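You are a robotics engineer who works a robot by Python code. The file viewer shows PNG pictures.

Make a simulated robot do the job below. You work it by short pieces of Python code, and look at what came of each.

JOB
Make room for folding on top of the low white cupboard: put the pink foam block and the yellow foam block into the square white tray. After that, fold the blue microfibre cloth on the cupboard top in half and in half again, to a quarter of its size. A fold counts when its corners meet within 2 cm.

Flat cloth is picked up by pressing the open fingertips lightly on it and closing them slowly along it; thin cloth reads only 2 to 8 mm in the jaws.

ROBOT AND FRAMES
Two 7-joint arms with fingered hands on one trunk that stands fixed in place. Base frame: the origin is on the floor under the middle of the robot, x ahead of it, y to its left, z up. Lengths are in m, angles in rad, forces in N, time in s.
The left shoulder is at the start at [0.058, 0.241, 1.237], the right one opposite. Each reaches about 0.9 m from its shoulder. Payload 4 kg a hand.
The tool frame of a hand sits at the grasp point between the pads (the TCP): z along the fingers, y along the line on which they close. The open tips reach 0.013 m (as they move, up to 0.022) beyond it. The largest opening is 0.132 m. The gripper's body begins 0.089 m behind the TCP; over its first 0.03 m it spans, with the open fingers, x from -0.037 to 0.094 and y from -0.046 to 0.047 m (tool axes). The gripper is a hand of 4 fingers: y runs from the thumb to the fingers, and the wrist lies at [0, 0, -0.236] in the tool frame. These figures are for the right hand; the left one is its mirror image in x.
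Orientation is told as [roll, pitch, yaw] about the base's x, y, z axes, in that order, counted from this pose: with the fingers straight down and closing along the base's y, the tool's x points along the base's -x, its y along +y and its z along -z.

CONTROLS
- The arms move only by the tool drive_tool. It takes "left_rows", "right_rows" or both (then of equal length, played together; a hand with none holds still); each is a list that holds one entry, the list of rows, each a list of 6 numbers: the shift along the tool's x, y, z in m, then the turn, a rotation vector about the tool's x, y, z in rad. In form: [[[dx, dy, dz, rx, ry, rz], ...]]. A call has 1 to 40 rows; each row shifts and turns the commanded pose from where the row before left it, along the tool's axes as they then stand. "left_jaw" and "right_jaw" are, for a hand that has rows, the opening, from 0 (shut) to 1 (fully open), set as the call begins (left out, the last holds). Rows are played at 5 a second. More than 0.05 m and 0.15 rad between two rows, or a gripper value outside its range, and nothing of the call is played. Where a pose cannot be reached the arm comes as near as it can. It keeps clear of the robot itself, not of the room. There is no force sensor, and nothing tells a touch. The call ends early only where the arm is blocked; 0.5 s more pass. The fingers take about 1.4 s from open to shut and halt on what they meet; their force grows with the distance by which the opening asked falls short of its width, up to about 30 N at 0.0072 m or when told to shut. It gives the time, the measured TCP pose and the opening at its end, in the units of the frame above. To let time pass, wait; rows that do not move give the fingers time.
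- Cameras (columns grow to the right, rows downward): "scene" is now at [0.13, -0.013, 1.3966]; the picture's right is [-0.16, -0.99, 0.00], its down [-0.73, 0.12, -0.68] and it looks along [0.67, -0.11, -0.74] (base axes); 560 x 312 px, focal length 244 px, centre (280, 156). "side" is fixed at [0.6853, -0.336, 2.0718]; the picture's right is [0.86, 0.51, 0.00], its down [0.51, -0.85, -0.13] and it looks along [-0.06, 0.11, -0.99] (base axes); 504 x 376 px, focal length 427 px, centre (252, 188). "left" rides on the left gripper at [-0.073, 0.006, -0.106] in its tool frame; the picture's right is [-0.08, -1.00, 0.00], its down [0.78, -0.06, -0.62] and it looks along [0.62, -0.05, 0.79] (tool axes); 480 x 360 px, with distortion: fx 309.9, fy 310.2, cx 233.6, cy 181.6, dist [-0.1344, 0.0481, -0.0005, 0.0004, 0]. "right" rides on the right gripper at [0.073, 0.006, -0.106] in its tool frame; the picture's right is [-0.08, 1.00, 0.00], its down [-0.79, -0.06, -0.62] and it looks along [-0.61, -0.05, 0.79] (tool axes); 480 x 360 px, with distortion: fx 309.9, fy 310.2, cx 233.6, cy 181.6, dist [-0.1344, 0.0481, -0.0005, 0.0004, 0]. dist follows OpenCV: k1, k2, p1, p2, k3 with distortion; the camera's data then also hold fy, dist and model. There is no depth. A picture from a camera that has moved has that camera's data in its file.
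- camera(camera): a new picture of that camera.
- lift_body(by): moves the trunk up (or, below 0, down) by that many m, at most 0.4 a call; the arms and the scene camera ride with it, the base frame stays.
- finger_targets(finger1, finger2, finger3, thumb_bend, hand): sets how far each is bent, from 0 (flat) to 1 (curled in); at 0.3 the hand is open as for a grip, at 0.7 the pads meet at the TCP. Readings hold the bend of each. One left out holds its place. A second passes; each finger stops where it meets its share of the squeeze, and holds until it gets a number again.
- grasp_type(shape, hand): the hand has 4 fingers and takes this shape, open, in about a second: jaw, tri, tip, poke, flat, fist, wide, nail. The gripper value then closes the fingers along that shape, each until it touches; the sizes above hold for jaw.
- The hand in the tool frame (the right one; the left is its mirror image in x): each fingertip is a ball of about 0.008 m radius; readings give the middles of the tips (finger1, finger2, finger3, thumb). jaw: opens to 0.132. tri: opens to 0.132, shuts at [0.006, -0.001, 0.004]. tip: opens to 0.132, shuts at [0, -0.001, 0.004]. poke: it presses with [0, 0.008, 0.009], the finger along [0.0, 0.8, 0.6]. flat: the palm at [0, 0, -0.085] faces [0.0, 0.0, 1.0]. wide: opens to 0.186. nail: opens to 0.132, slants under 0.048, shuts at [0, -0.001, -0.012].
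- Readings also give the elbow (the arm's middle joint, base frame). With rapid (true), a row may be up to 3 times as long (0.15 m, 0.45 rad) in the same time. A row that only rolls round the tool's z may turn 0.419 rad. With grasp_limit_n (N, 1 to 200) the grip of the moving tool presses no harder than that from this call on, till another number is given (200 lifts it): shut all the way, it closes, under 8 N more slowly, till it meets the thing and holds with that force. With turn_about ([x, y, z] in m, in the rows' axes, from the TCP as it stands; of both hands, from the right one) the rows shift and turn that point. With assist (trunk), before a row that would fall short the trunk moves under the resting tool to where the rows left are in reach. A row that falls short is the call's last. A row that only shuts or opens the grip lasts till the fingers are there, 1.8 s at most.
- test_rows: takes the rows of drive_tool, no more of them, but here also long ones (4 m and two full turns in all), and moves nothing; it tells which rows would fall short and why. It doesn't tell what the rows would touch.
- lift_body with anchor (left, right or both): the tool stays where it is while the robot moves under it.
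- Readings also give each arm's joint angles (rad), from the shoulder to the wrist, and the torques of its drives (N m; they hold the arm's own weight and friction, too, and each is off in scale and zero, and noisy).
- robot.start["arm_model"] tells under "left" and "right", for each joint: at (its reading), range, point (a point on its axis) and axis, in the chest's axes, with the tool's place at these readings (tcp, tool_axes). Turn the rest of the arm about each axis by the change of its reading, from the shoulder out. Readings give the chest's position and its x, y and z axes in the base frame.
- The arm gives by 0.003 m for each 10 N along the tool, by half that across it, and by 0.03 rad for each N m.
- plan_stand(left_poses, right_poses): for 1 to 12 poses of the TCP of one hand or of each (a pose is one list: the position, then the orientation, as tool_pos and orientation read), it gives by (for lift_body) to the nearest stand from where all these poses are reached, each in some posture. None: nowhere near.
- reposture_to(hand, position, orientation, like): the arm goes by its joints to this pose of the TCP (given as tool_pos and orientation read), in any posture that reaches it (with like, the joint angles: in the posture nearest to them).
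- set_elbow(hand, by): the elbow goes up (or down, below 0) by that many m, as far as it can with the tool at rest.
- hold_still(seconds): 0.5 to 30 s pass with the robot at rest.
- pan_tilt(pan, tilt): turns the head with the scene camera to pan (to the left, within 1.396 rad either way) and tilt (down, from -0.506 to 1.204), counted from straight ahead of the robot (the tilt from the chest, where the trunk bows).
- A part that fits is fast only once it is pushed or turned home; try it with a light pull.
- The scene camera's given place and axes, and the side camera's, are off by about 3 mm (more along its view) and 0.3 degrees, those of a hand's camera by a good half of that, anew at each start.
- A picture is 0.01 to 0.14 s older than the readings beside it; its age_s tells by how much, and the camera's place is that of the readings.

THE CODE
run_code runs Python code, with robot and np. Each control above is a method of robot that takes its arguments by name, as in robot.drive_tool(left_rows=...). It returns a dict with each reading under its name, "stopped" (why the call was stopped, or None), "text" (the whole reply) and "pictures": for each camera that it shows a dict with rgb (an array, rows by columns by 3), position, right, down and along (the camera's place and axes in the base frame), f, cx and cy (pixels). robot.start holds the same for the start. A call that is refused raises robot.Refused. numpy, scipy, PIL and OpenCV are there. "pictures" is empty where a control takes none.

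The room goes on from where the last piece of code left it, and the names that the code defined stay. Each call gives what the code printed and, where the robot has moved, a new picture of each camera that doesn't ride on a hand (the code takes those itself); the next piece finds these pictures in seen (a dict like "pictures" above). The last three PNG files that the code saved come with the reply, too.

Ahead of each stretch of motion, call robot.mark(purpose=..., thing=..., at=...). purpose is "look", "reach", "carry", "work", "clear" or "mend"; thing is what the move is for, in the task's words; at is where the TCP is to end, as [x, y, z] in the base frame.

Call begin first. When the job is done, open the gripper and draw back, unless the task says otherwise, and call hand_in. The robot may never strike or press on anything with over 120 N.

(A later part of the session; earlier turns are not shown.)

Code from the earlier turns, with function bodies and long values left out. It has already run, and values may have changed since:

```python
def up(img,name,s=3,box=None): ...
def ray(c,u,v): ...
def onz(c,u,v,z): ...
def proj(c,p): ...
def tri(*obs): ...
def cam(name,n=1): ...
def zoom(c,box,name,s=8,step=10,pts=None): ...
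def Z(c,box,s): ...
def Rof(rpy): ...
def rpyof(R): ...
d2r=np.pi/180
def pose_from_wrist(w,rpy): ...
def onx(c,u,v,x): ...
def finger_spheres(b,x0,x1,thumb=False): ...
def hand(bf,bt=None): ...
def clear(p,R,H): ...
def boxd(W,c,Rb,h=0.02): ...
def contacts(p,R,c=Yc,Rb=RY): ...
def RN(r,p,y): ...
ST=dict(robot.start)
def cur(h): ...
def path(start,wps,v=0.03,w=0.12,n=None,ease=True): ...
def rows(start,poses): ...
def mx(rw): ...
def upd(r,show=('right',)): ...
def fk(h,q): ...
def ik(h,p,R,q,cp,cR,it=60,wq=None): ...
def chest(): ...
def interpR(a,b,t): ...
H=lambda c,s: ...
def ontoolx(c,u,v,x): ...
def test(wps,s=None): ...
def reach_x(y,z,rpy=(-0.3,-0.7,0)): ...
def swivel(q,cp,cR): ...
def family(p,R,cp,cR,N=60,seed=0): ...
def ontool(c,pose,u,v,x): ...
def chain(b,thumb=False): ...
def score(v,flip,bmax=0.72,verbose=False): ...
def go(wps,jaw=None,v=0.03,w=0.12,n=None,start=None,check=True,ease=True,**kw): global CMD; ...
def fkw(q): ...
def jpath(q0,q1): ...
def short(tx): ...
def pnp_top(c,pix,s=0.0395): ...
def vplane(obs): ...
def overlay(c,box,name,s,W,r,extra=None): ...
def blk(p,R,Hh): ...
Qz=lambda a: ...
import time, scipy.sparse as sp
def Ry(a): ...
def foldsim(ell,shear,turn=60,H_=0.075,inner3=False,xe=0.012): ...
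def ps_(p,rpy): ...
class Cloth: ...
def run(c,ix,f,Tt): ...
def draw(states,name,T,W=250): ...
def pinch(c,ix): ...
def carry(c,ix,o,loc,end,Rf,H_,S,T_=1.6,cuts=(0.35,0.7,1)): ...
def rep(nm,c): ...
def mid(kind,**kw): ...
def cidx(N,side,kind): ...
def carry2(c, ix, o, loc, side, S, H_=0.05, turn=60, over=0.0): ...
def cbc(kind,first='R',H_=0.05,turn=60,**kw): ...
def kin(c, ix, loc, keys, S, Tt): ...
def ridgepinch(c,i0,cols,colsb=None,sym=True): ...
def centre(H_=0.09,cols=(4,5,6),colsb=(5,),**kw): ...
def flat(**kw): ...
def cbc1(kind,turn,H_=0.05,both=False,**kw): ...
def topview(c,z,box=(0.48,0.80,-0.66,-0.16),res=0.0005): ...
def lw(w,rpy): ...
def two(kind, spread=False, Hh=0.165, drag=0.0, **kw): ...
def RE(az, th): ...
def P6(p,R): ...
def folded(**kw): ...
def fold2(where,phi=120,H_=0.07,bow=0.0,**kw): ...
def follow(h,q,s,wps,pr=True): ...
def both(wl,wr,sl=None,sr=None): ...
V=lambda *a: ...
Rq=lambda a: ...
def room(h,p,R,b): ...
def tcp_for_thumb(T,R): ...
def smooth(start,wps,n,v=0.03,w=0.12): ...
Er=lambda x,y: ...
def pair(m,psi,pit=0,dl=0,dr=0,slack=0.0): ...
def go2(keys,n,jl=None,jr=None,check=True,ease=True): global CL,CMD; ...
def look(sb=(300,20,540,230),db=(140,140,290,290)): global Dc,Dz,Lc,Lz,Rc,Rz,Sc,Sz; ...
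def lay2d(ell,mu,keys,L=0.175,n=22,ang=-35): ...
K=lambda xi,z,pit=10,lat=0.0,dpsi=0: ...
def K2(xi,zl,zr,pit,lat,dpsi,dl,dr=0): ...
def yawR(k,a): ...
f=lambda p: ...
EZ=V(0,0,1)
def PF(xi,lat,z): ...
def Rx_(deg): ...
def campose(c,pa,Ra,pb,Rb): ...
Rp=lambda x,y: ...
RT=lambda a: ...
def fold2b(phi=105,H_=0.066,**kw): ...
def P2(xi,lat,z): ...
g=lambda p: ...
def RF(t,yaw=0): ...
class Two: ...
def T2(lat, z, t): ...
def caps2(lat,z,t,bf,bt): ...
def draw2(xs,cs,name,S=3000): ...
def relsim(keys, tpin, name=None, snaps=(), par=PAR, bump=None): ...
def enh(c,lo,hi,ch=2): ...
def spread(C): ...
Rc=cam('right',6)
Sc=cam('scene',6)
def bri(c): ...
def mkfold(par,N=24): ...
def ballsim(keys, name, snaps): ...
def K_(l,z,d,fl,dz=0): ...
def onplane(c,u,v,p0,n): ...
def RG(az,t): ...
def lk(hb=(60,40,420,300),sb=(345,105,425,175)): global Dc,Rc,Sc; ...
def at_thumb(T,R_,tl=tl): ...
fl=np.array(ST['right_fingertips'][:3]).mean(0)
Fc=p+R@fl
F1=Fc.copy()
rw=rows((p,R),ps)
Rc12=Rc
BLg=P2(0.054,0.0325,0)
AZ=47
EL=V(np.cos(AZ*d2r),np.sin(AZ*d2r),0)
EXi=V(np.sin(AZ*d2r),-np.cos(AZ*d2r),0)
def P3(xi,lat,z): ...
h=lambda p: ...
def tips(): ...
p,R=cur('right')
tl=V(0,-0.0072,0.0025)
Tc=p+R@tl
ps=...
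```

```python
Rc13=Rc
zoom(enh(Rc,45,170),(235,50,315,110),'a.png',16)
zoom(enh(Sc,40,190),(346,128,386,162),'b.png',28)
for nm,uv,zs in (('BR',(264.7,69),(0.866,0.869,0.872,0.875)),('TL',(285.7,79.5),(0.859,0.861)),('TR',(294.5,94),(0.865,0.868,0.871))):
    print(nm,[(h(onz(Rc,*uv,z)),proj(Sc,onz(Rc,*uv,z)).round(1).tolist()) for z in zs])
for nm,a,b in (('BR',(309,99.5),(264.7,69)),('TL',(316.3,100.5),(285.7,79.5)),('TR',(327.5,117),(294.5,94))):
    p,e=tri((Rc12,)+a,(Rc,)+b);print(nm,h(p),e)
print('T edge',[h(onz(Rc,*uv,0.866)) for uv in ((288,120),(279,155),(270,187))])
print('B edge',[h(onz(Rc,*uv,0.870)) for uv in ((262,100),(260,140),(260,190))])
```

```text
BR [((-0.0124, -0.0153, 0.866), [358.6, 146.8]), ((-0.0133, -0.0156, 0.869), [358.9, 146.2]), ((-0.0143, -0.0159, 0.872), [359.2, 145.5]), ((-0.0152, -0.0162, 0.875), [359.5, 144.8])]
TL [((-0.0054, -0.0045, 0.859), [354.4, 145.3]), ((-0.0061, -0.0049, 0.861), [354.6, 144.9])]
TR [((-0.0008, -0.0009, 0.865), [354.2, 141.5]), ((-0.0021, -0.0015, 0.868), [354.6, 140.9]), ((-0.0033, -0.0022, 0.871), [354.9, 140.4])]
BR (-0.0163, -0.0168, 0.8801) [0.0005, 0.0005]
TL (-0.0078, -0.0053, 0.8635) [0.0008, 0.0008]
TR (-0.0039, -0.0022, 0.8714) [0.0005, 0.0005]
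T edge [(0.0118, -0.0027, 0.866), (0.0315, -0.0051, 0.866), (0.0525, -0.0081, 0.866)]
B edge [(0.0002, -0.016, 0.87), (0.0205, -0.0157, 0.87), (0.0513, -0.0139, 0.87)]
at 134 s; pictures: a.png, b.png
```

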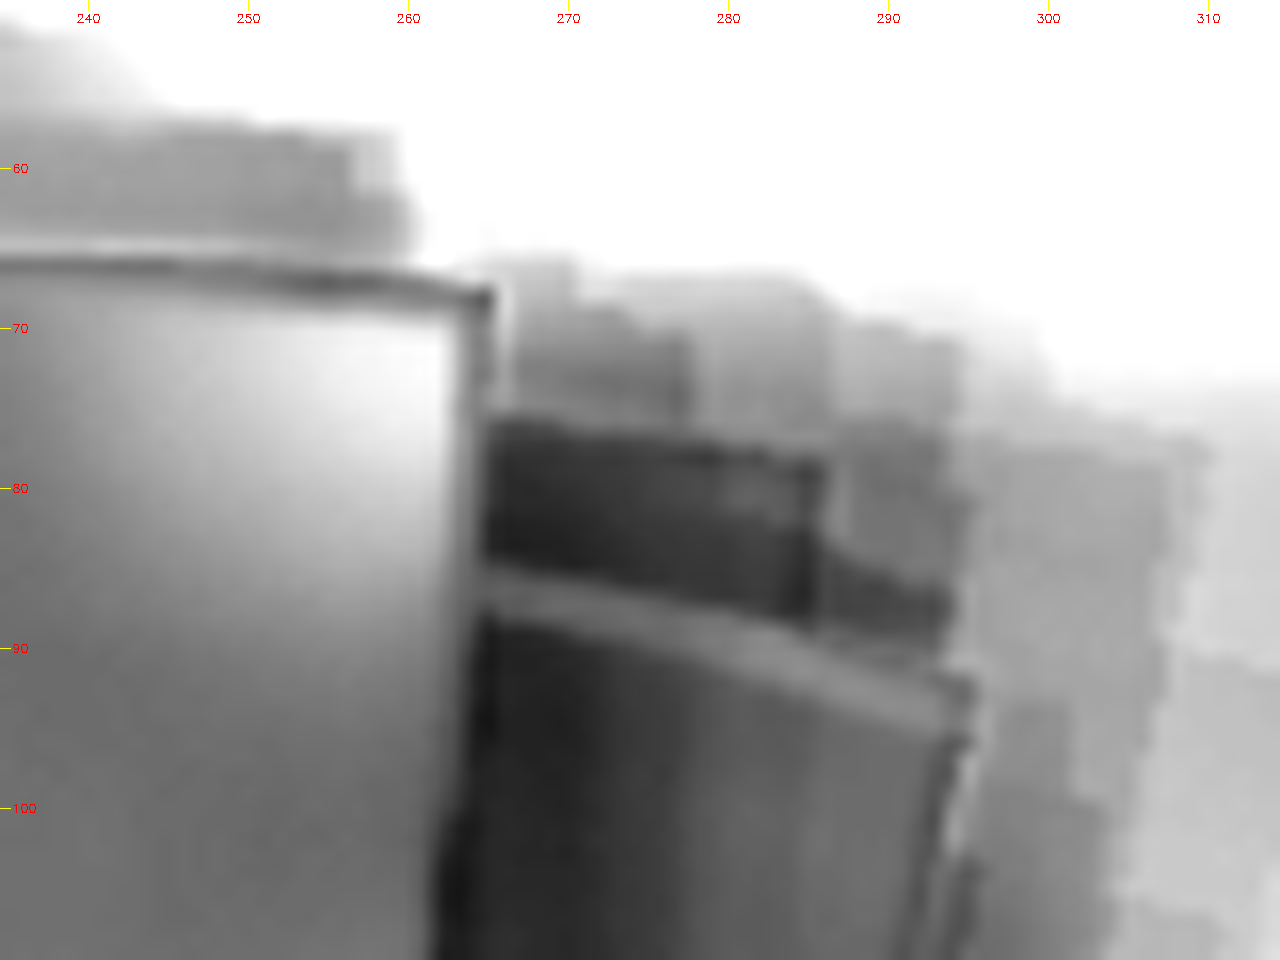

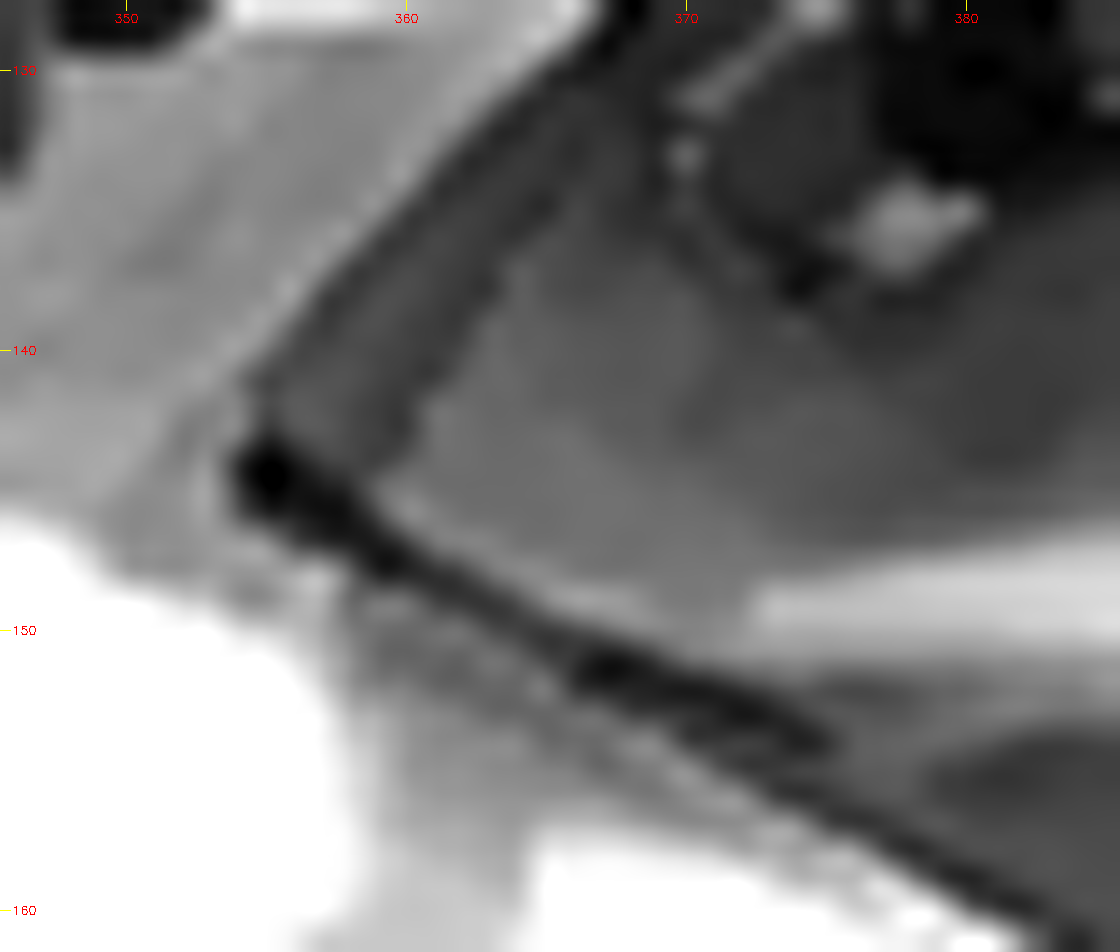

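```python
p,R=cur('right');tl=np.array(ST['right_fingertips'][3]);f2=np.array(ST['right_fingertips'][1]);Tc=p+R@tl;print(tl,f2,h(Tc))
TT=P3(0.020,-0.042,0.8765)
ps=[at_thumb(P3(0.0195,-0.040,0.8865),RG(51,1),tl),at_thumb(P3(0.020,-0.042,0.881),RG(50,2),tl),at_thumb(TT,RG(50,2),tl)]
print(h(ps[-1][0]+ps[-1][1]@f2))
# reach of the later swing back
print(short(test([ps[-1],at_thumb(TT,RG(50,-25),tl),(P3(0.02,-0.06,0.915),RG(50,-35)),(P3(0.02,-0.11,0.915),RG(50,-60)),(P3(0.02,-0.145,0.885),RG(50,-72))])))
robot.mark(purpose='mend',thing='blue microfibre cloth',at=[float(a) for a in ps[-1][0]])
r=upd(robot.drive_tool(right_rows=[rows((p,R),ps)]));CMD=ps[-1]
print(tips())
lk()
```

```text
[ 0.     -0.0069  0.0023] [0.     0.0467 0.0053] (0.0183, -0.0333, 0.8881)
(0.0172, 0.0114, 0.8716)
every row is in reach
t 134.6 stopped None
right [0.5921, -0.2764, 0.8772] [ -1.9  -0.2 -40. ] gap 0.0495 bend [0.42, 0.46, 0.42, 0.72] 
  q [2.548, 0.756, 0.791, 1.791, -1.183, -1.223, -0.091] elbow [0.3632, -0.4608, 1.2228] 
  tq [14.88, -2.51, 5.56, -2.8, 0.02, -0.06, -0.07]
[(-0.007, 0.0167, 0.8691), (0.0167, 0.0105, 0.8704), (0.0396, 0.0172, 0.8697), (0.0195, -0.0429, 0.8751)]
at 135 s; pictures: scene, side, a.png, b.png, c.png
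```

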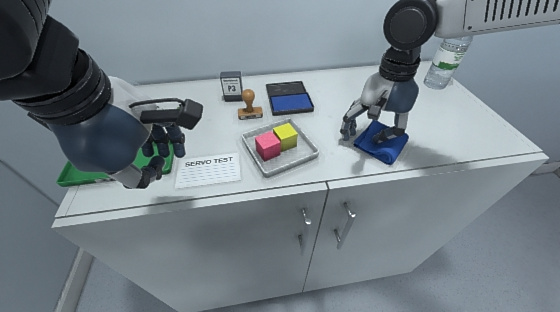

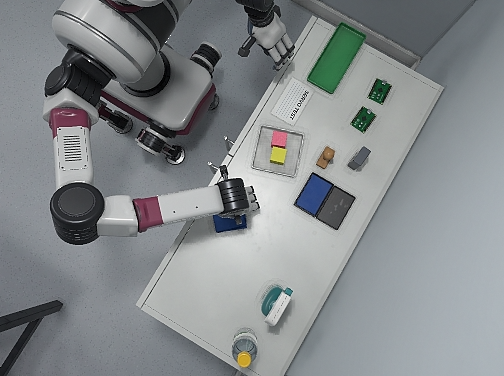

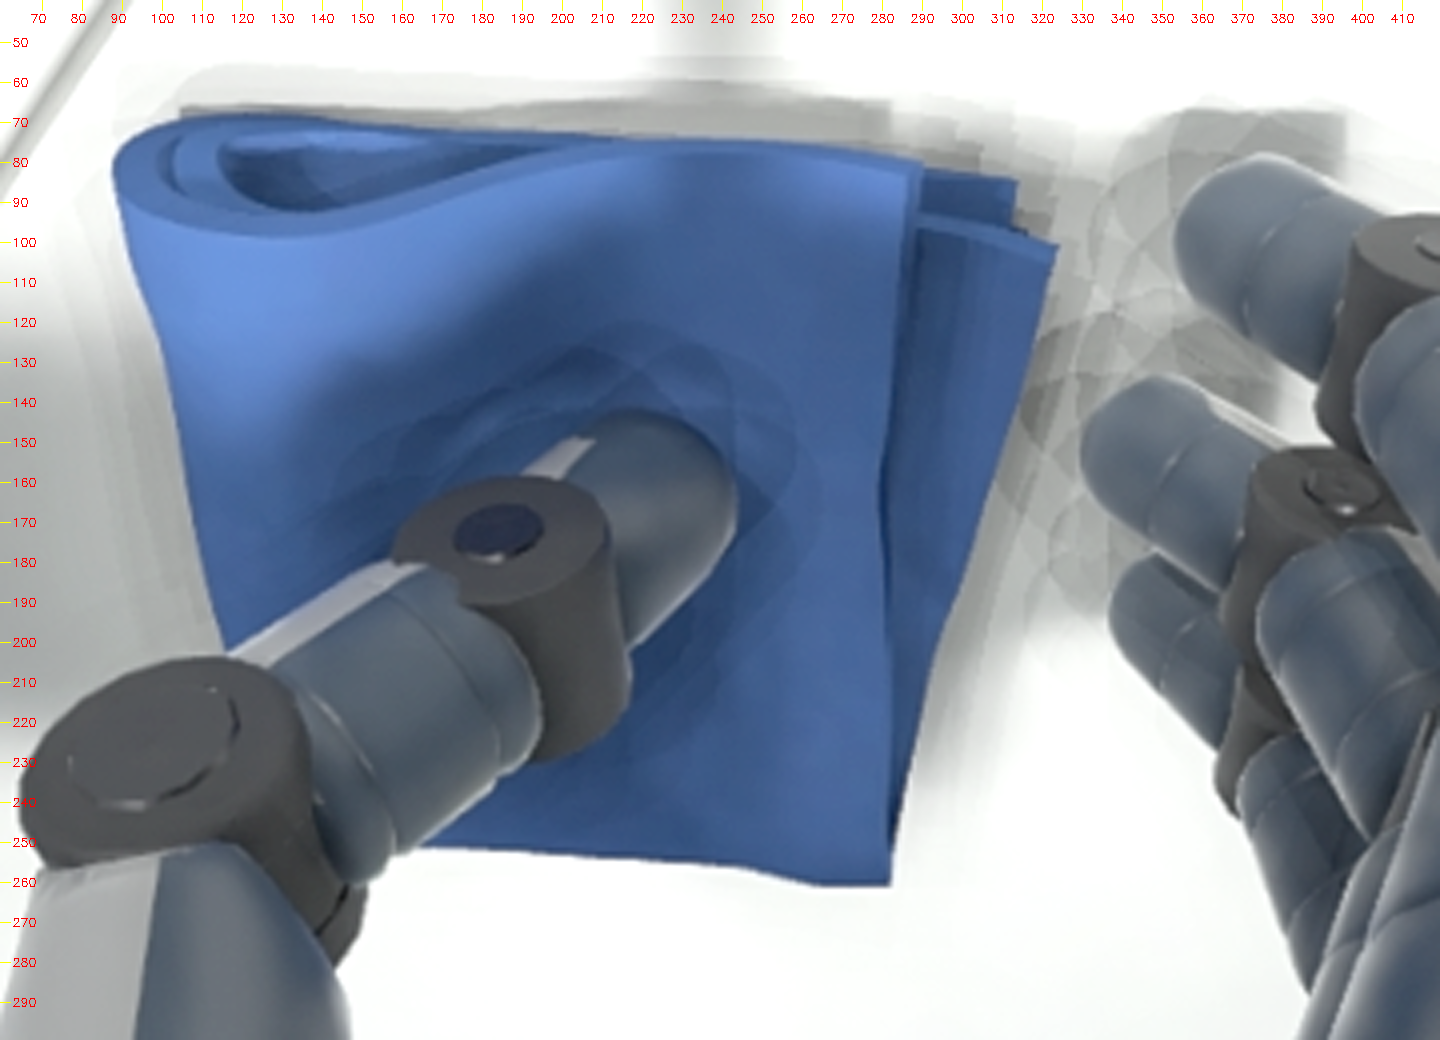

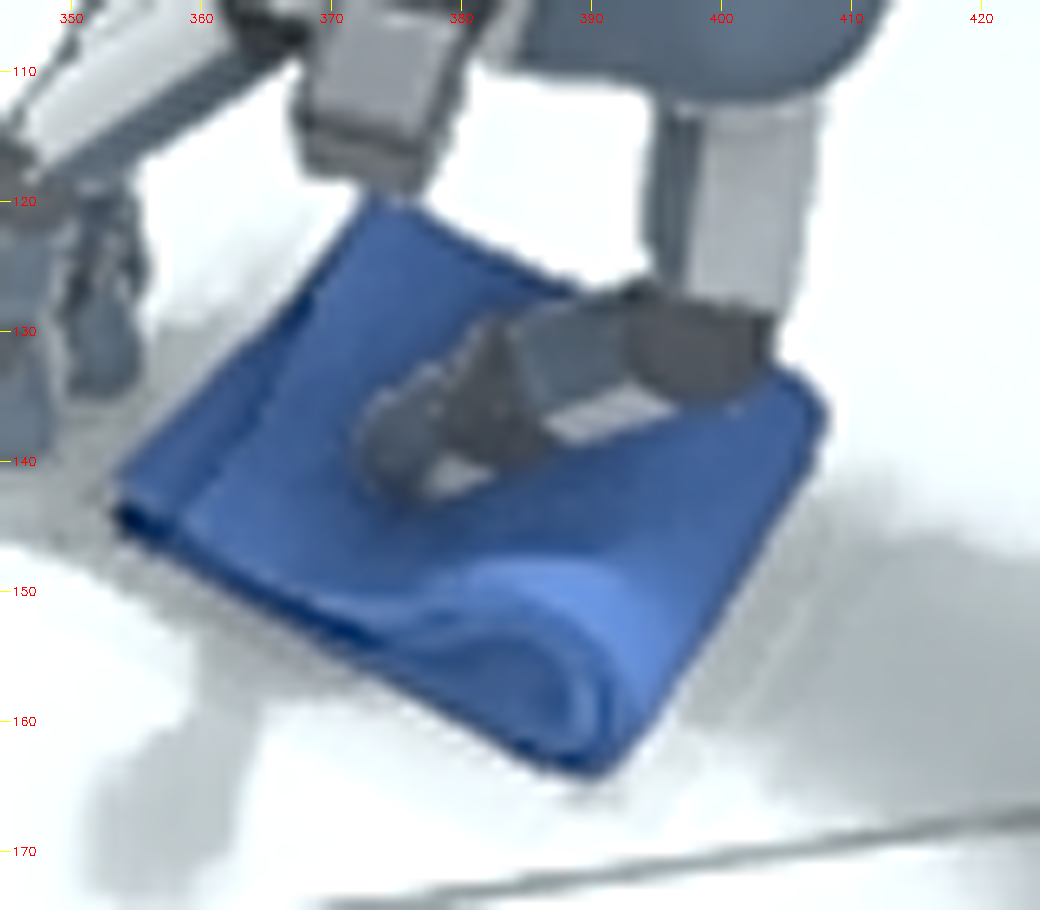

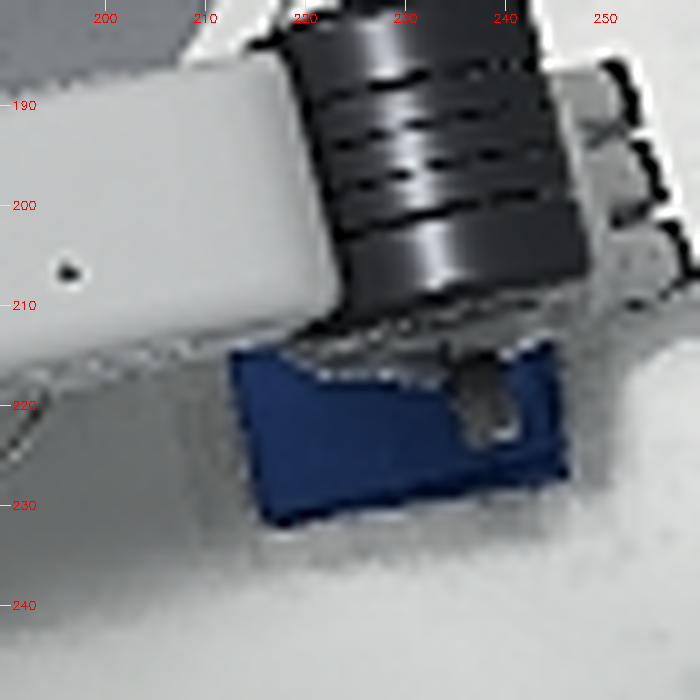

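```python
Rc14=Rc
C14={'BL':onz(Rc,316,97.5,0.857),'TL':onz(Rc,313.5,85,0.861),'TR':onz(Rc,323.5,102,0.868),'BR':onz(Rc,289,81.5,0.872)}
for k,v in C14.items(): print(k,h(v))
print('T edge',h(onz(Rc,311,150,0.867)),'B edge',h(onz(Rc,279.5,155,0.871)))
r=upd(robot.finger_targets(finger2=0.53,thumb_bend=0.72,hand='right'))
print(tips())
lk(hb=(200,60,400,230),sb=(340,115,400,165))
zoom(bri(Rc),(200,60,400,230),'a.png',7);zoom(bri(Sc),(340,115,400,165),'b.png',20)
```

```text
BL (0.0001, -0.0017, 0.857)
TL (-0.0071, -0.0044, 0.861)
TR (-0.0027, -0.001, 0.868)
BR (-0.0126, -0.0161, 0.872)
T edge (0.0207, -0.0031, 0.867) B edge (0.0208, -0.0176, 0.871)
t 135.5 stopped None
right [0.5919, -0.2764, 0.8776] [ -1.8  -0.2 -40. ] gap 0.0495 bend [0.42, 0.53, 0.42, 0.72] 
  q [2.548, 0.756, 0.791, 1.791, -1.185, -1.222, -0.091] elbow [0.3632, -0.4608, 1.2228] 
  tq [14.43, -3.21, 5.61, -2.92, 0.05, 0.0, -0.11]
[(-0.0071, 0.0166, 0.8697), (0.0173, -0.0005, 0.8717), (0.0394, 0.0171, 0.8703), (0.0193, -0.0431, 0.8755)]
at 136 s; pictures: scene, side, c.png, a.png, b.png
```

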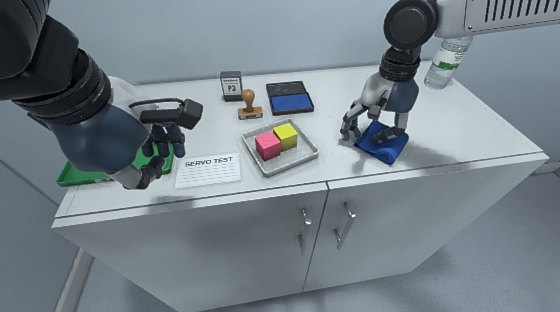

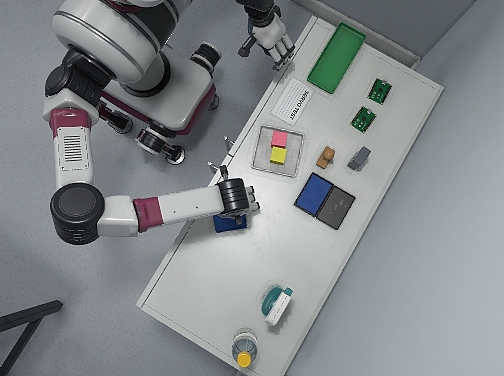

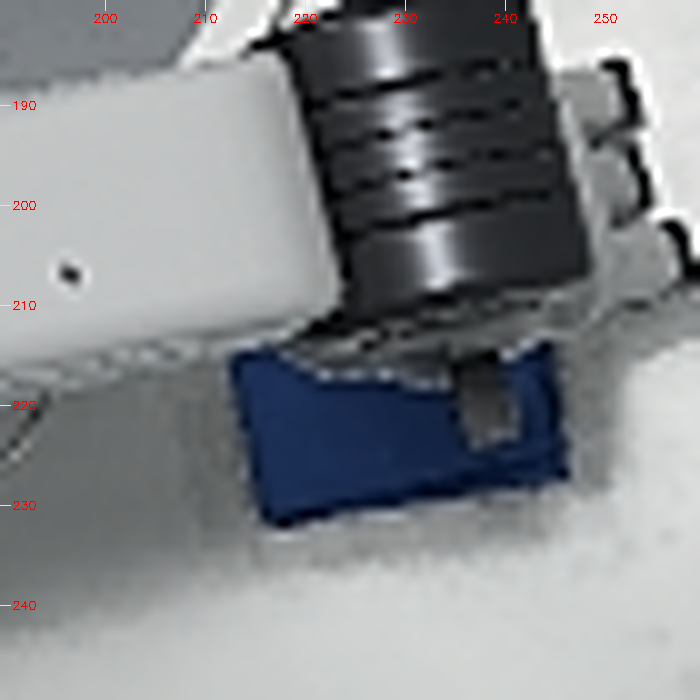

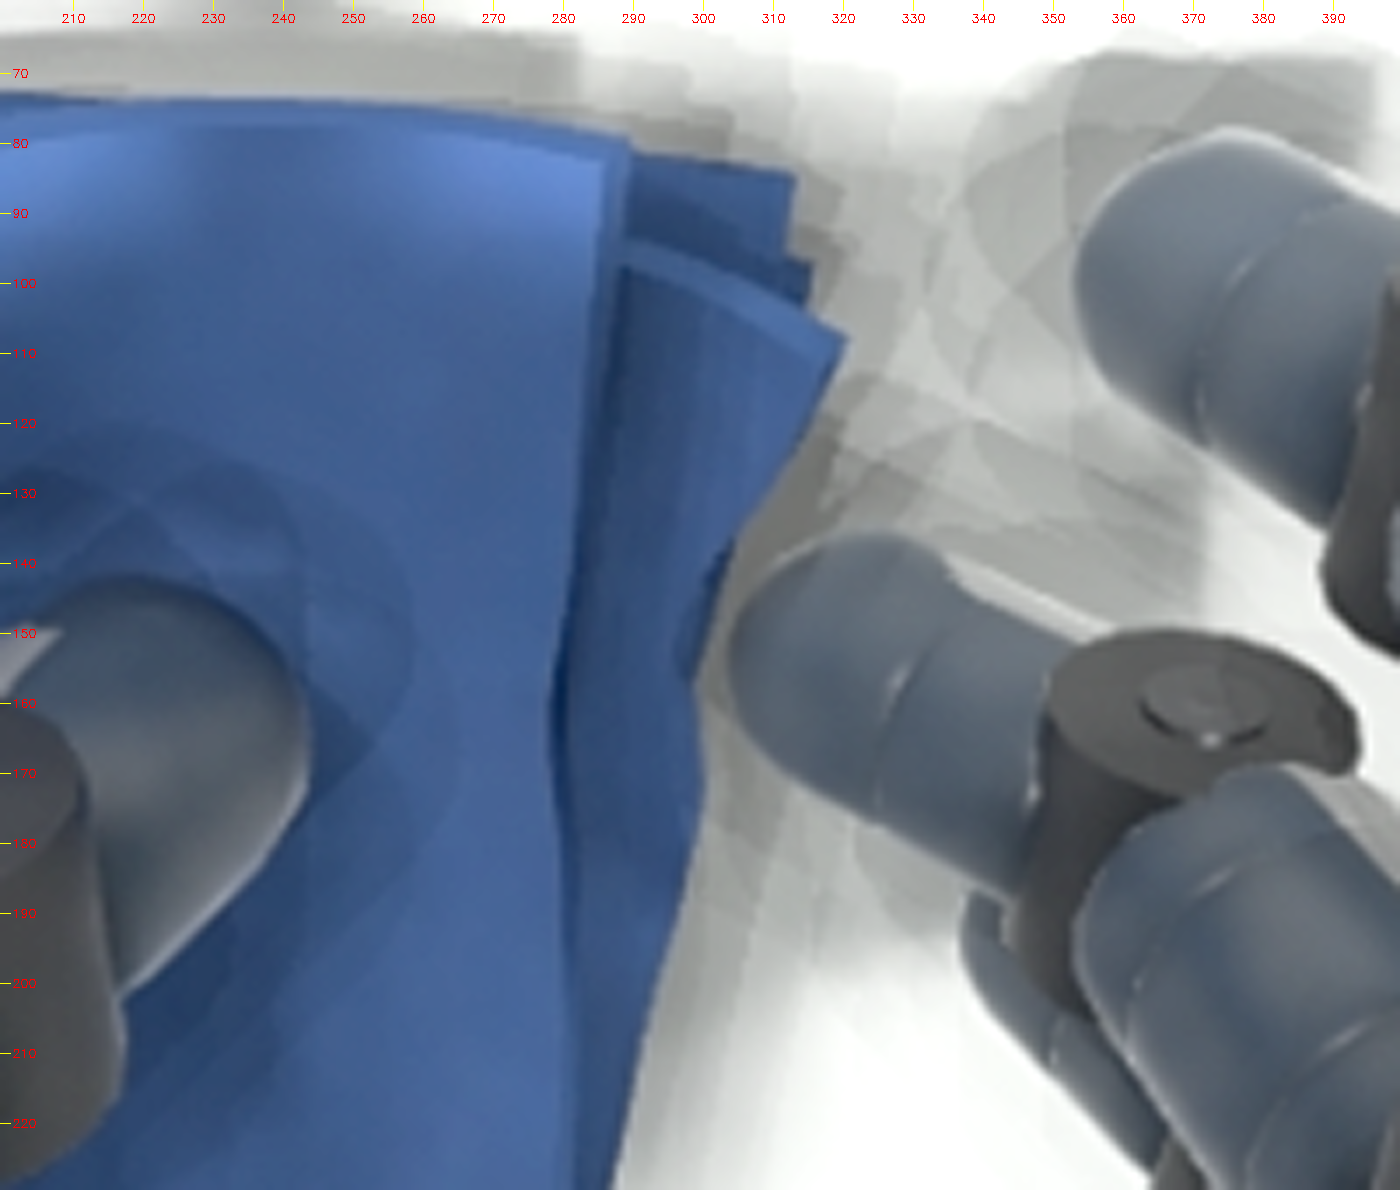

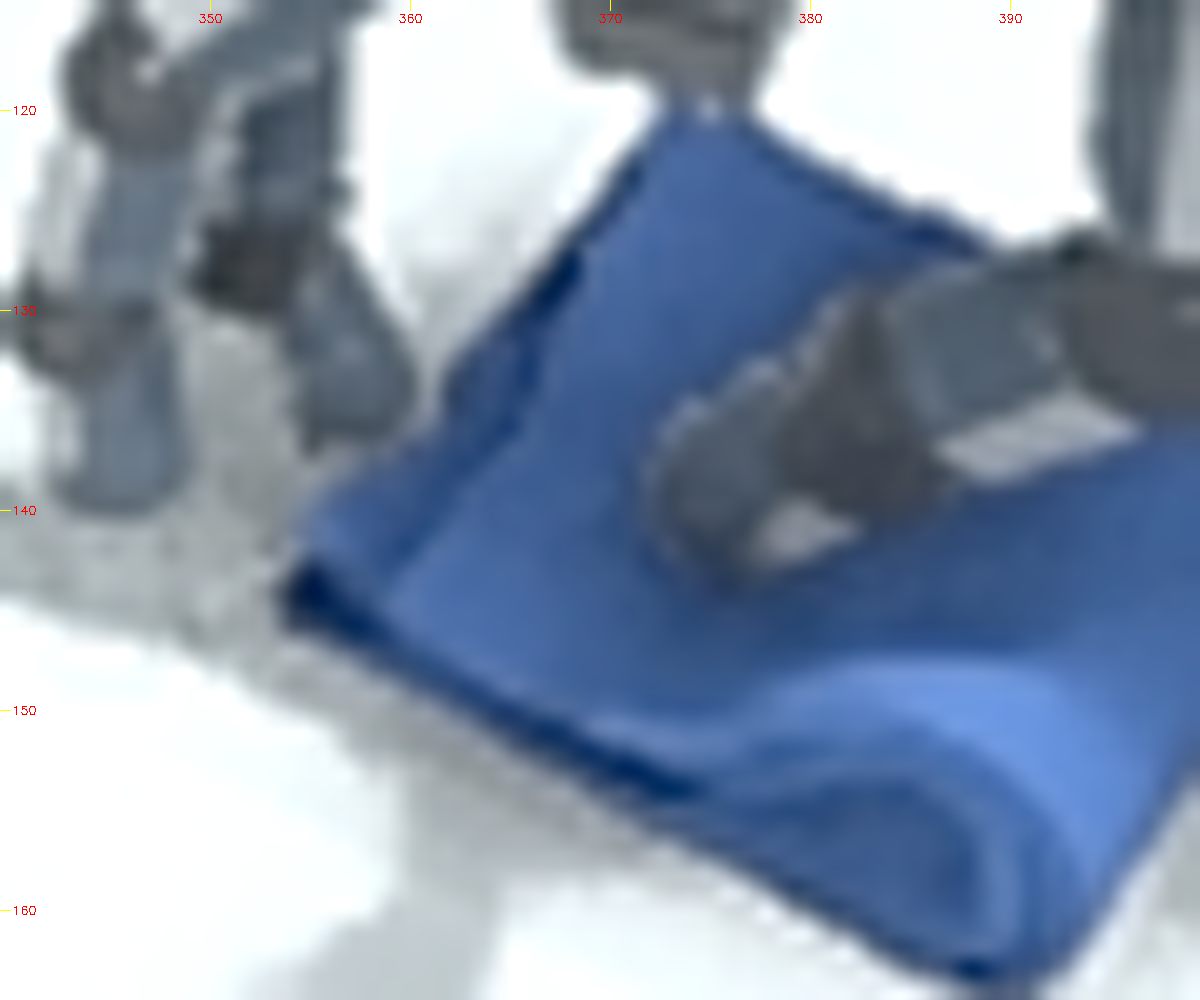

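```python
for xi in (0.01,0.02,0.03,0.04):
    print(xi,[proj(Rc,P3(xi,l,z)).round(0).tolist() for l,z in ((-0.002,0.857),(-0.004,0.857),(-0.0045,0.861),(-0.006,0.861))])
zoom(enh(Rc,40,130),(265,90,345,215),'a.png',9)
zoom(enh(Rc14,40,130),(265,90,345,215),'b.png',9)
```

```text
0.01 [[313.0, 118.0], [308.0, 118.0], [309.0, 122.0], [305.0, 122.0]]
0.02 [[310.0, 137.0], [306.0, 137.0], [306.0, 141.0], [303.0, 141.0]]
0.03 [[308.0, 155.0], [304.0, 155.0], [304.0, 159.0], [301.0, 159.0]]
0.04 [[305.0, 171.0], [302.0, 171.0], [302.0, 176.0], [299.0, 176.0]]
at 136 s; pictures: a.png, b.png
```

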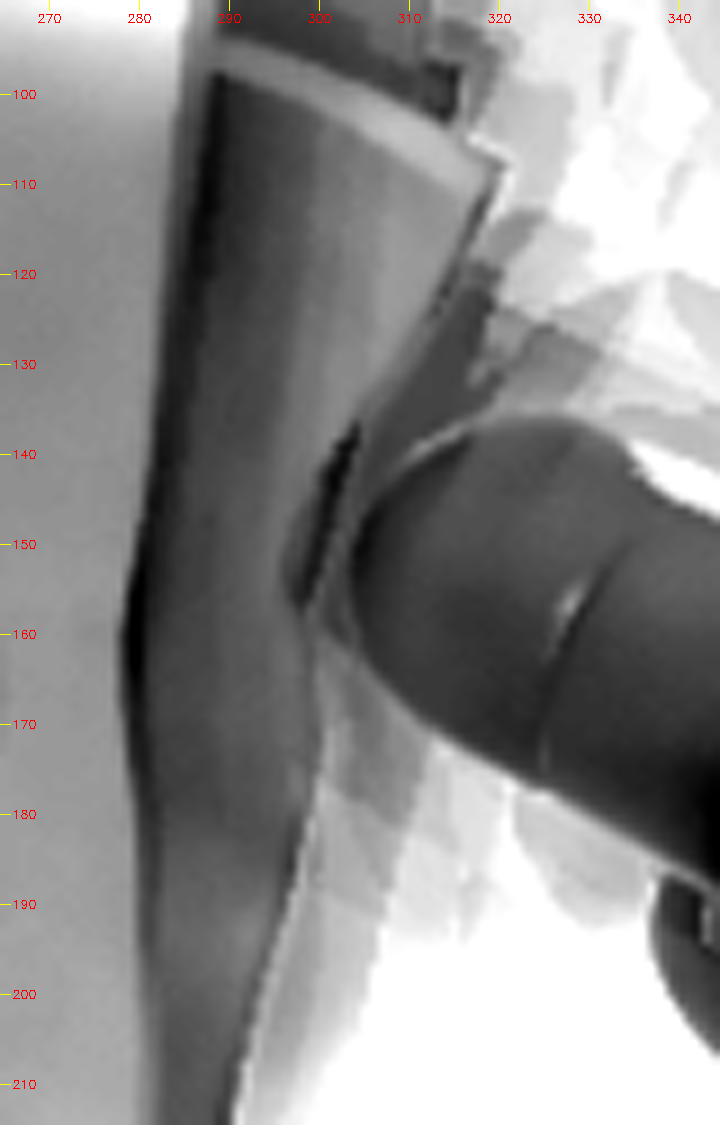

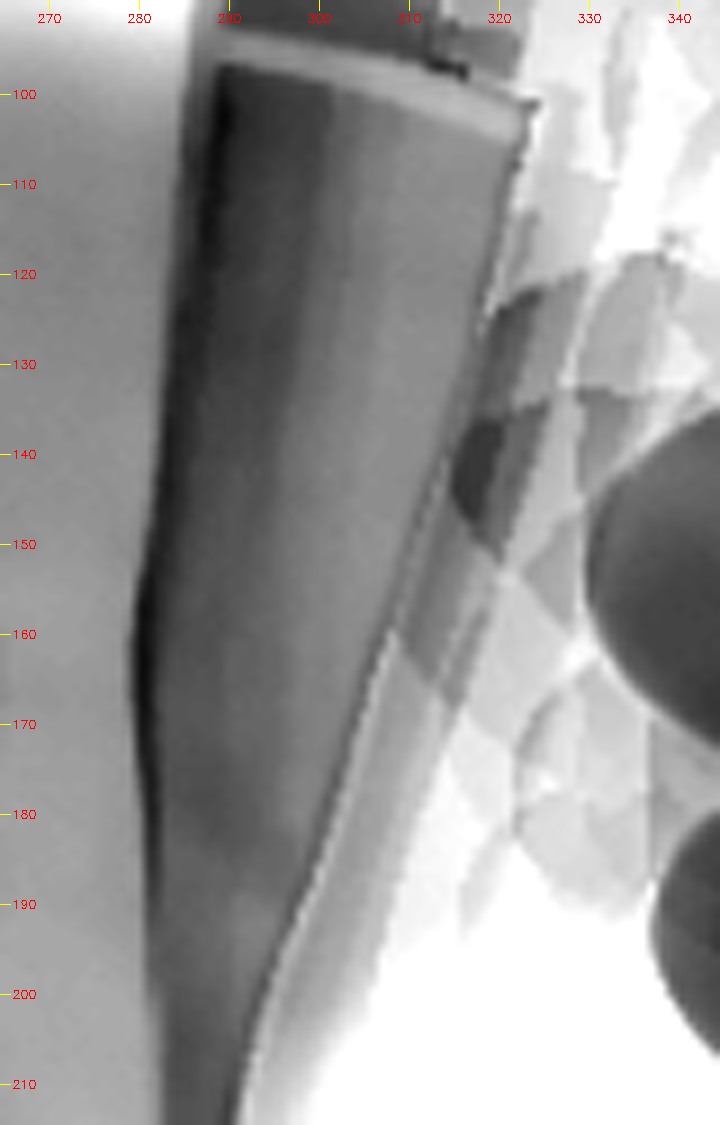

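```python
p,R=cur('right');tl=np.array(ST['right_fingertips'][3]);Tc=p+R@tl
E50=V(np.cos(50*d2r),np.sin(50*d2r),0)
ps=[at_thumb(Tc-E50*0.0015*u+V(0,0,0.0005*u),RG(50,1.8-12.5*u),tl) for u in (0.45,1)]
robot.mark(purpose='mend',thing='blue microfibre cloth',at=[float(a) for a in ps[-1][0]])
r=upd(robot.drive_tool(right_rows=[rows((p,R),ps)]));CMD=ps[-1]
print(tips())
Ra=cam('right',3)
r=upd(robot.finger_targets(finger2=0.585,thumb_bend=0.72,hand='right'))
print(tips())
lk()
zoom(bri(Ra),(200,60,400,230),'c.png',5);zoom(bri(Rc),(200,60,400,230),'a.png',7);zoom(bri(Sc),(340,115,400,165),'b.png',20)
```

```text
t 136.4 stopped None
right [0.592, -0.2787, 0.8822] [ 10.7   0.2 -39.8] gap 0.0495 bend [0.42, 0.53, 0.42, 0.72] 
  q [2.588, 0.932, 0.787, 1.908, -1.246, -1.068, -0.112] elbow [0.3272, -0.5025, 1.203] 
  tq [12.51, -4.9, 6.17, -2.81, 0.18, 0.19, -0.13]
[(-0.0057, 0.0153, 0.8862), (0.0188, -0.0017, 0.8841), (0.0408, 0.016, 0.8861), (0.0209, -0.0441, 0.8787)]
t 137.2 stopped None
right [0.592, -0.2789, 0.8822] [ 10.4   0.3 -39.9] gap 0.0495 bend [0.42, 0.57, 0.42, 0.72] 
  q [2.587, 0.93, 0.787, 1.906, -1.244, -1.07, -0.112] elbow [0.3272, -0.5025, 1.203] 
  tq [12.95, -5.02, 6.02, -2.53, 0.08, 0.21, -0.08]
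[(-0.0055, 0.0152, 0.8861), (0.0195, -0.008, 0.8833), (0.0411, 0.0158, 0.8858), (0.0211, -0.0442, 0.8787)]
at 137 s; pictures: scene, side, c.png, a.png, b.png
```

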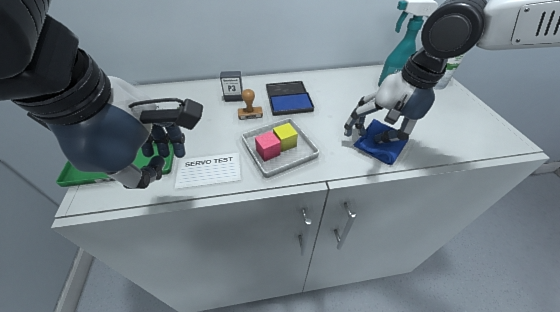

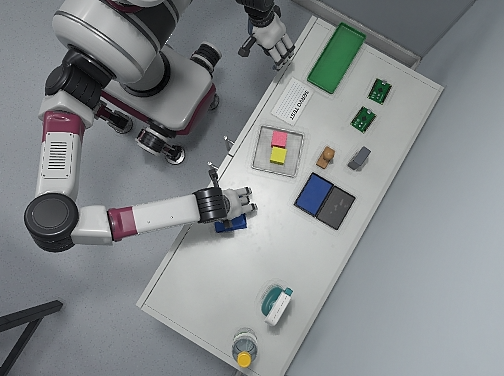

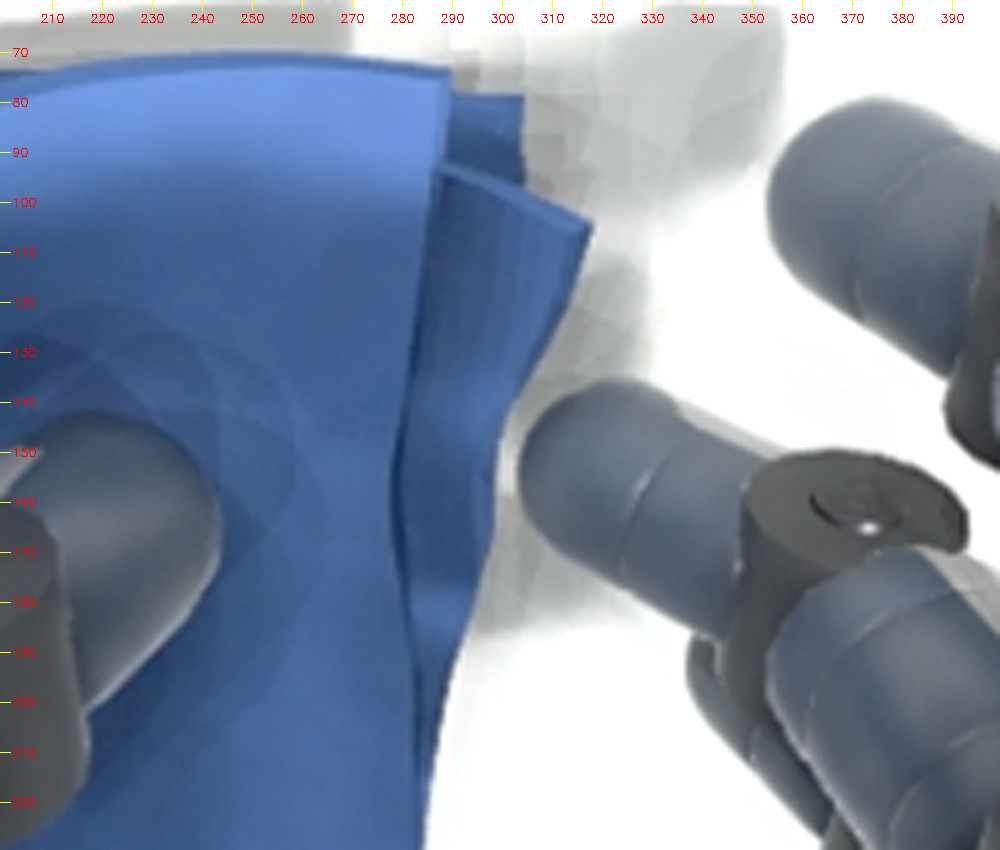

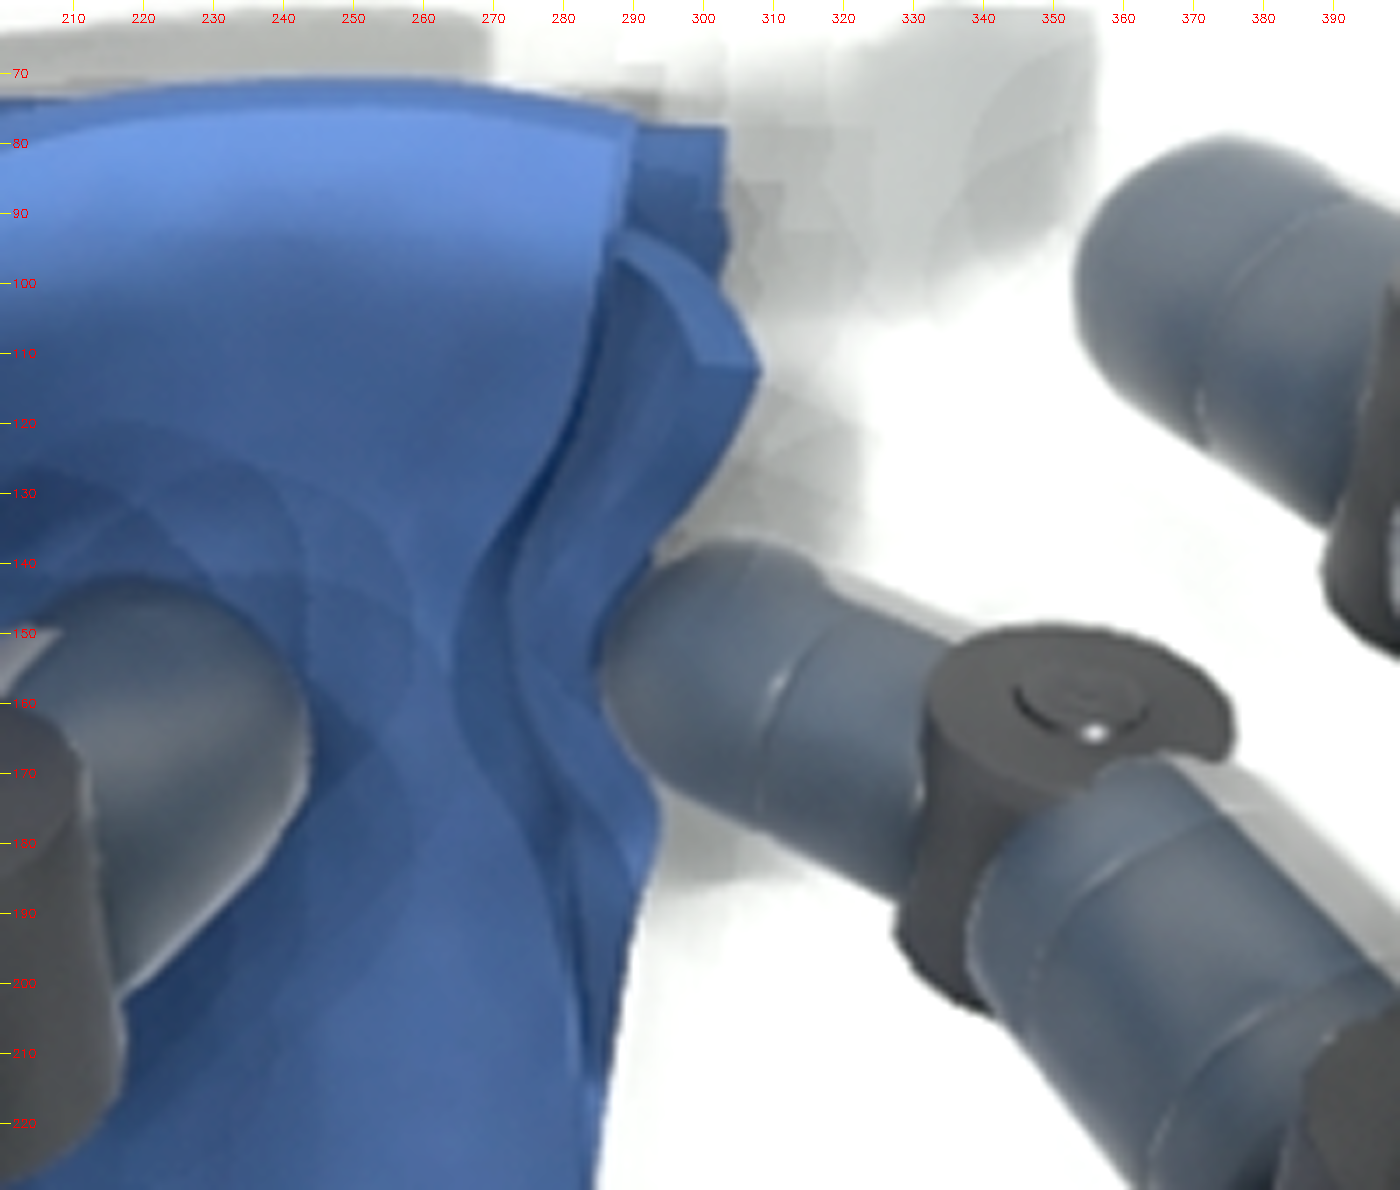

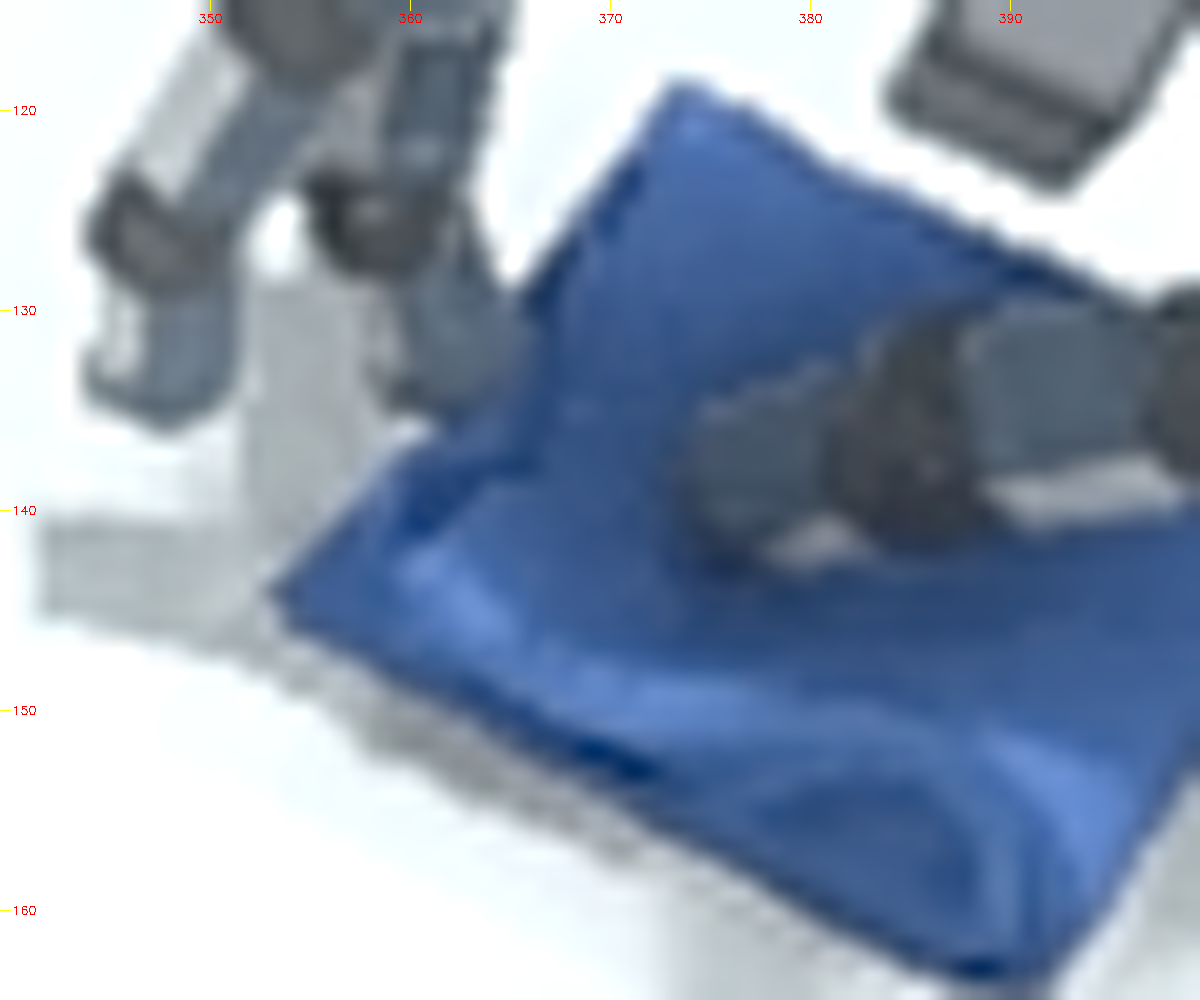

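```python
print(tips())
print({k:v for k,v in ST.items() if k not in ('pictures','text')} if isinstance(ST,dict) else ST)
```

```text
[(-0.0055, 0.0152, 0.8861), (0.0195, -0.008, 0.8833), (0.0411, 0.0158, 0.8858), (0.0211, -0.0442, 0.8787)]
{'stopped': None, 'time': 137.2, 'left_tool_pos': [0.4809, 0.12, 0.98], 'left_orientation': [0.263, -0.002, -1.745], 'left_finger_gap': 0.0174, 'left_shape': 'fingers', 'left_bend': [0.56, 0.56, 0.56, 0.95], 'left_fingertips': [[-0.0229, 0.0312, 0.0047], [0.0005, 0.0309, 0.0064], [0.0233, 0.031, 0.0044], [-0.0003, 0.0095, -0.0052]], 'left_joint angles': [2.655, 0.691, 1.232, 2.295, 1.833, 1.274, -1.798], 'left_joint torques': [9.61, -4.62, 3.83, -3.32, -0.29, -0.28, 0.17], 'left_elbow': [0.3552, 0.4373, 1.2664], 'right_tool_pos': [0.592, -0.2789, 0.8822], 'right_orientation': [0.182, 0.006, -0.696], 'right_finger_gap': 0.0495, 'right_shape': 'fingers', 'right_bend': [0.42, 0.57, 0.42, 0.72], 'right_fingertips': [[0.0233, 0.0542, 0.0062], [-0.0004, 0.0296, 0.0043], [-0.0232, 0.0523, 0.0058], [0.0, -0.0069, 0.0023]], 'right_joint angles': [2.587, 0.93, 0.787, 1.906, -1.244, -1.07, -0.112], 'right_joint torques': [12.95, -5.02, 6.02, -2.53, 0.08, 0.21, -0.08], 'right_elbow': [0.3272, -0.5025, 1.203], 'trunk travel left (down, up)': [-0.101, 0.25], 'chest position': [0.1196, -0.001, 1.091], 'chest axes': [[0.939, 0.0, -0.344], [0.0, 1.0, 0.0], [0.344, 0.0, 0.939]], 'head pan, tilt': [-0.164, 0.826], 'arm_model': {'left': {'at': [2.16368, 0.18972, 1.08176, 1.6078, 2.141, 1.23587, -0.39008], 'range': [[-1.15192, 2.96706], [-0.40143, 2.56563], [-2.56563, 2.56563], [0.03491, 2.51327], [-2.86234, 2.86234], [-2.00713, 2.00713], [-3.00197, 3.00197]], 'point': [[0.02, 0.1702, 0.0], [0.02, 0.2412, 0.0], [0.1039, 0.2606, 0.0565], [0.3117, 0.2796,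 0.1793], [0.3745, 0.1958, 0.1635], [0.4542, 0.0077, 0.0953], [0.456, 0.0077, 0.0403]], 'axis': [[0.0, -1.0, 0.0], [-0.5587, 0.0, 0.8294], [-0.8145, -0.1887, -0.5487], [0.4197, 0.4614, -0.7816], [-0.3702, 0.8733, 0.3167], [0.9242, 0.3808, 0.0304], [-0.0328, 0.0, 0.9995]], 'slides': [False, False, False, False, False, False, False], 'tcp': [0.462, 0.0077, -0.1409], 'tool_axes': [[-0.9995, -0.0006, -0.0328], [-0.0006, 1.0, 0.0], [0.0328, 0.0, -0.9995]]}, 'right': {'at': [2.64766, -0.26424, -0.66305, 2.20749, -2.38883, 0.79151, 0.4756], 'range': [[-1.15192, 2.96706], [-0.40143, 2.56563], [-2.56563, 2.56563], [0.03491, 2.51327], [-2.86234, 2.86234], [-2.00713, 2.00713], [-3.00197, 3.00197]], 'point': [[0.02, -0.1702, 0.0], [0.02, -0.2412, 0.0], [0.0671, -0.2143, 0.0875], [0.2005, -0.1696, 0.2846], [0.2608, -0.2382, 0.2311], [0.3356, -0.3745, 0.082], [0.3374, -0.3745, 0.0271]], 'axis': [[0.0, -1.0, 0.0], [0.8805, 0.0, -0.4741], [0.4576, 0.2612, 0.8499], [0.4443, 0.7608, -0.473], [0.3473, -0.633, -0.6919], [0.8889, 0.4573, 0.0277], [0.0314, -0.0004, -0.9995]], 'slides': [False, False, False, False, False, False, False], 'tcp': [0.343, -0.3746, -0.1542], 'tool_axes': [[-0.9995, 0.0006, -0.0314], [0.0006, 1.0, -0.0004], [0.0314, -0.0004, -0.9995]]}}, "left joints allow a turn about the tool's z of": [1.222, -4.887], "right joints allow a turn about the tool's z of": [4.712, -2.967], 'right hand out of reach, approached as far as the arm can': 'row 1'}
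at 137 s; pictures: none, as the robot has not moved
```

```python
lk(hb=(0,0,480,360))
zoom(bri(Rc),(0,0,480,360),'a.png',3,20)
print(Rc['position'],Rc['along'],Sc['position'])
print(BLg,EL,EXi,tl)
```

```text
[ 0.5257 -0.2426  0.9871] [ 0.5316 -0.3186 -0.7848] [ 0.2445 -0.0129  1.2397]
[ 0.60266904 -0.23705777  0.        ] [0.68199836 0.7313537  0.        ] [ 0.7313537  -0.68199836  0.        ] [ 0.     -0.0069  0.0023]
at 137 s; pictures: b.png, c.png, a.png
```

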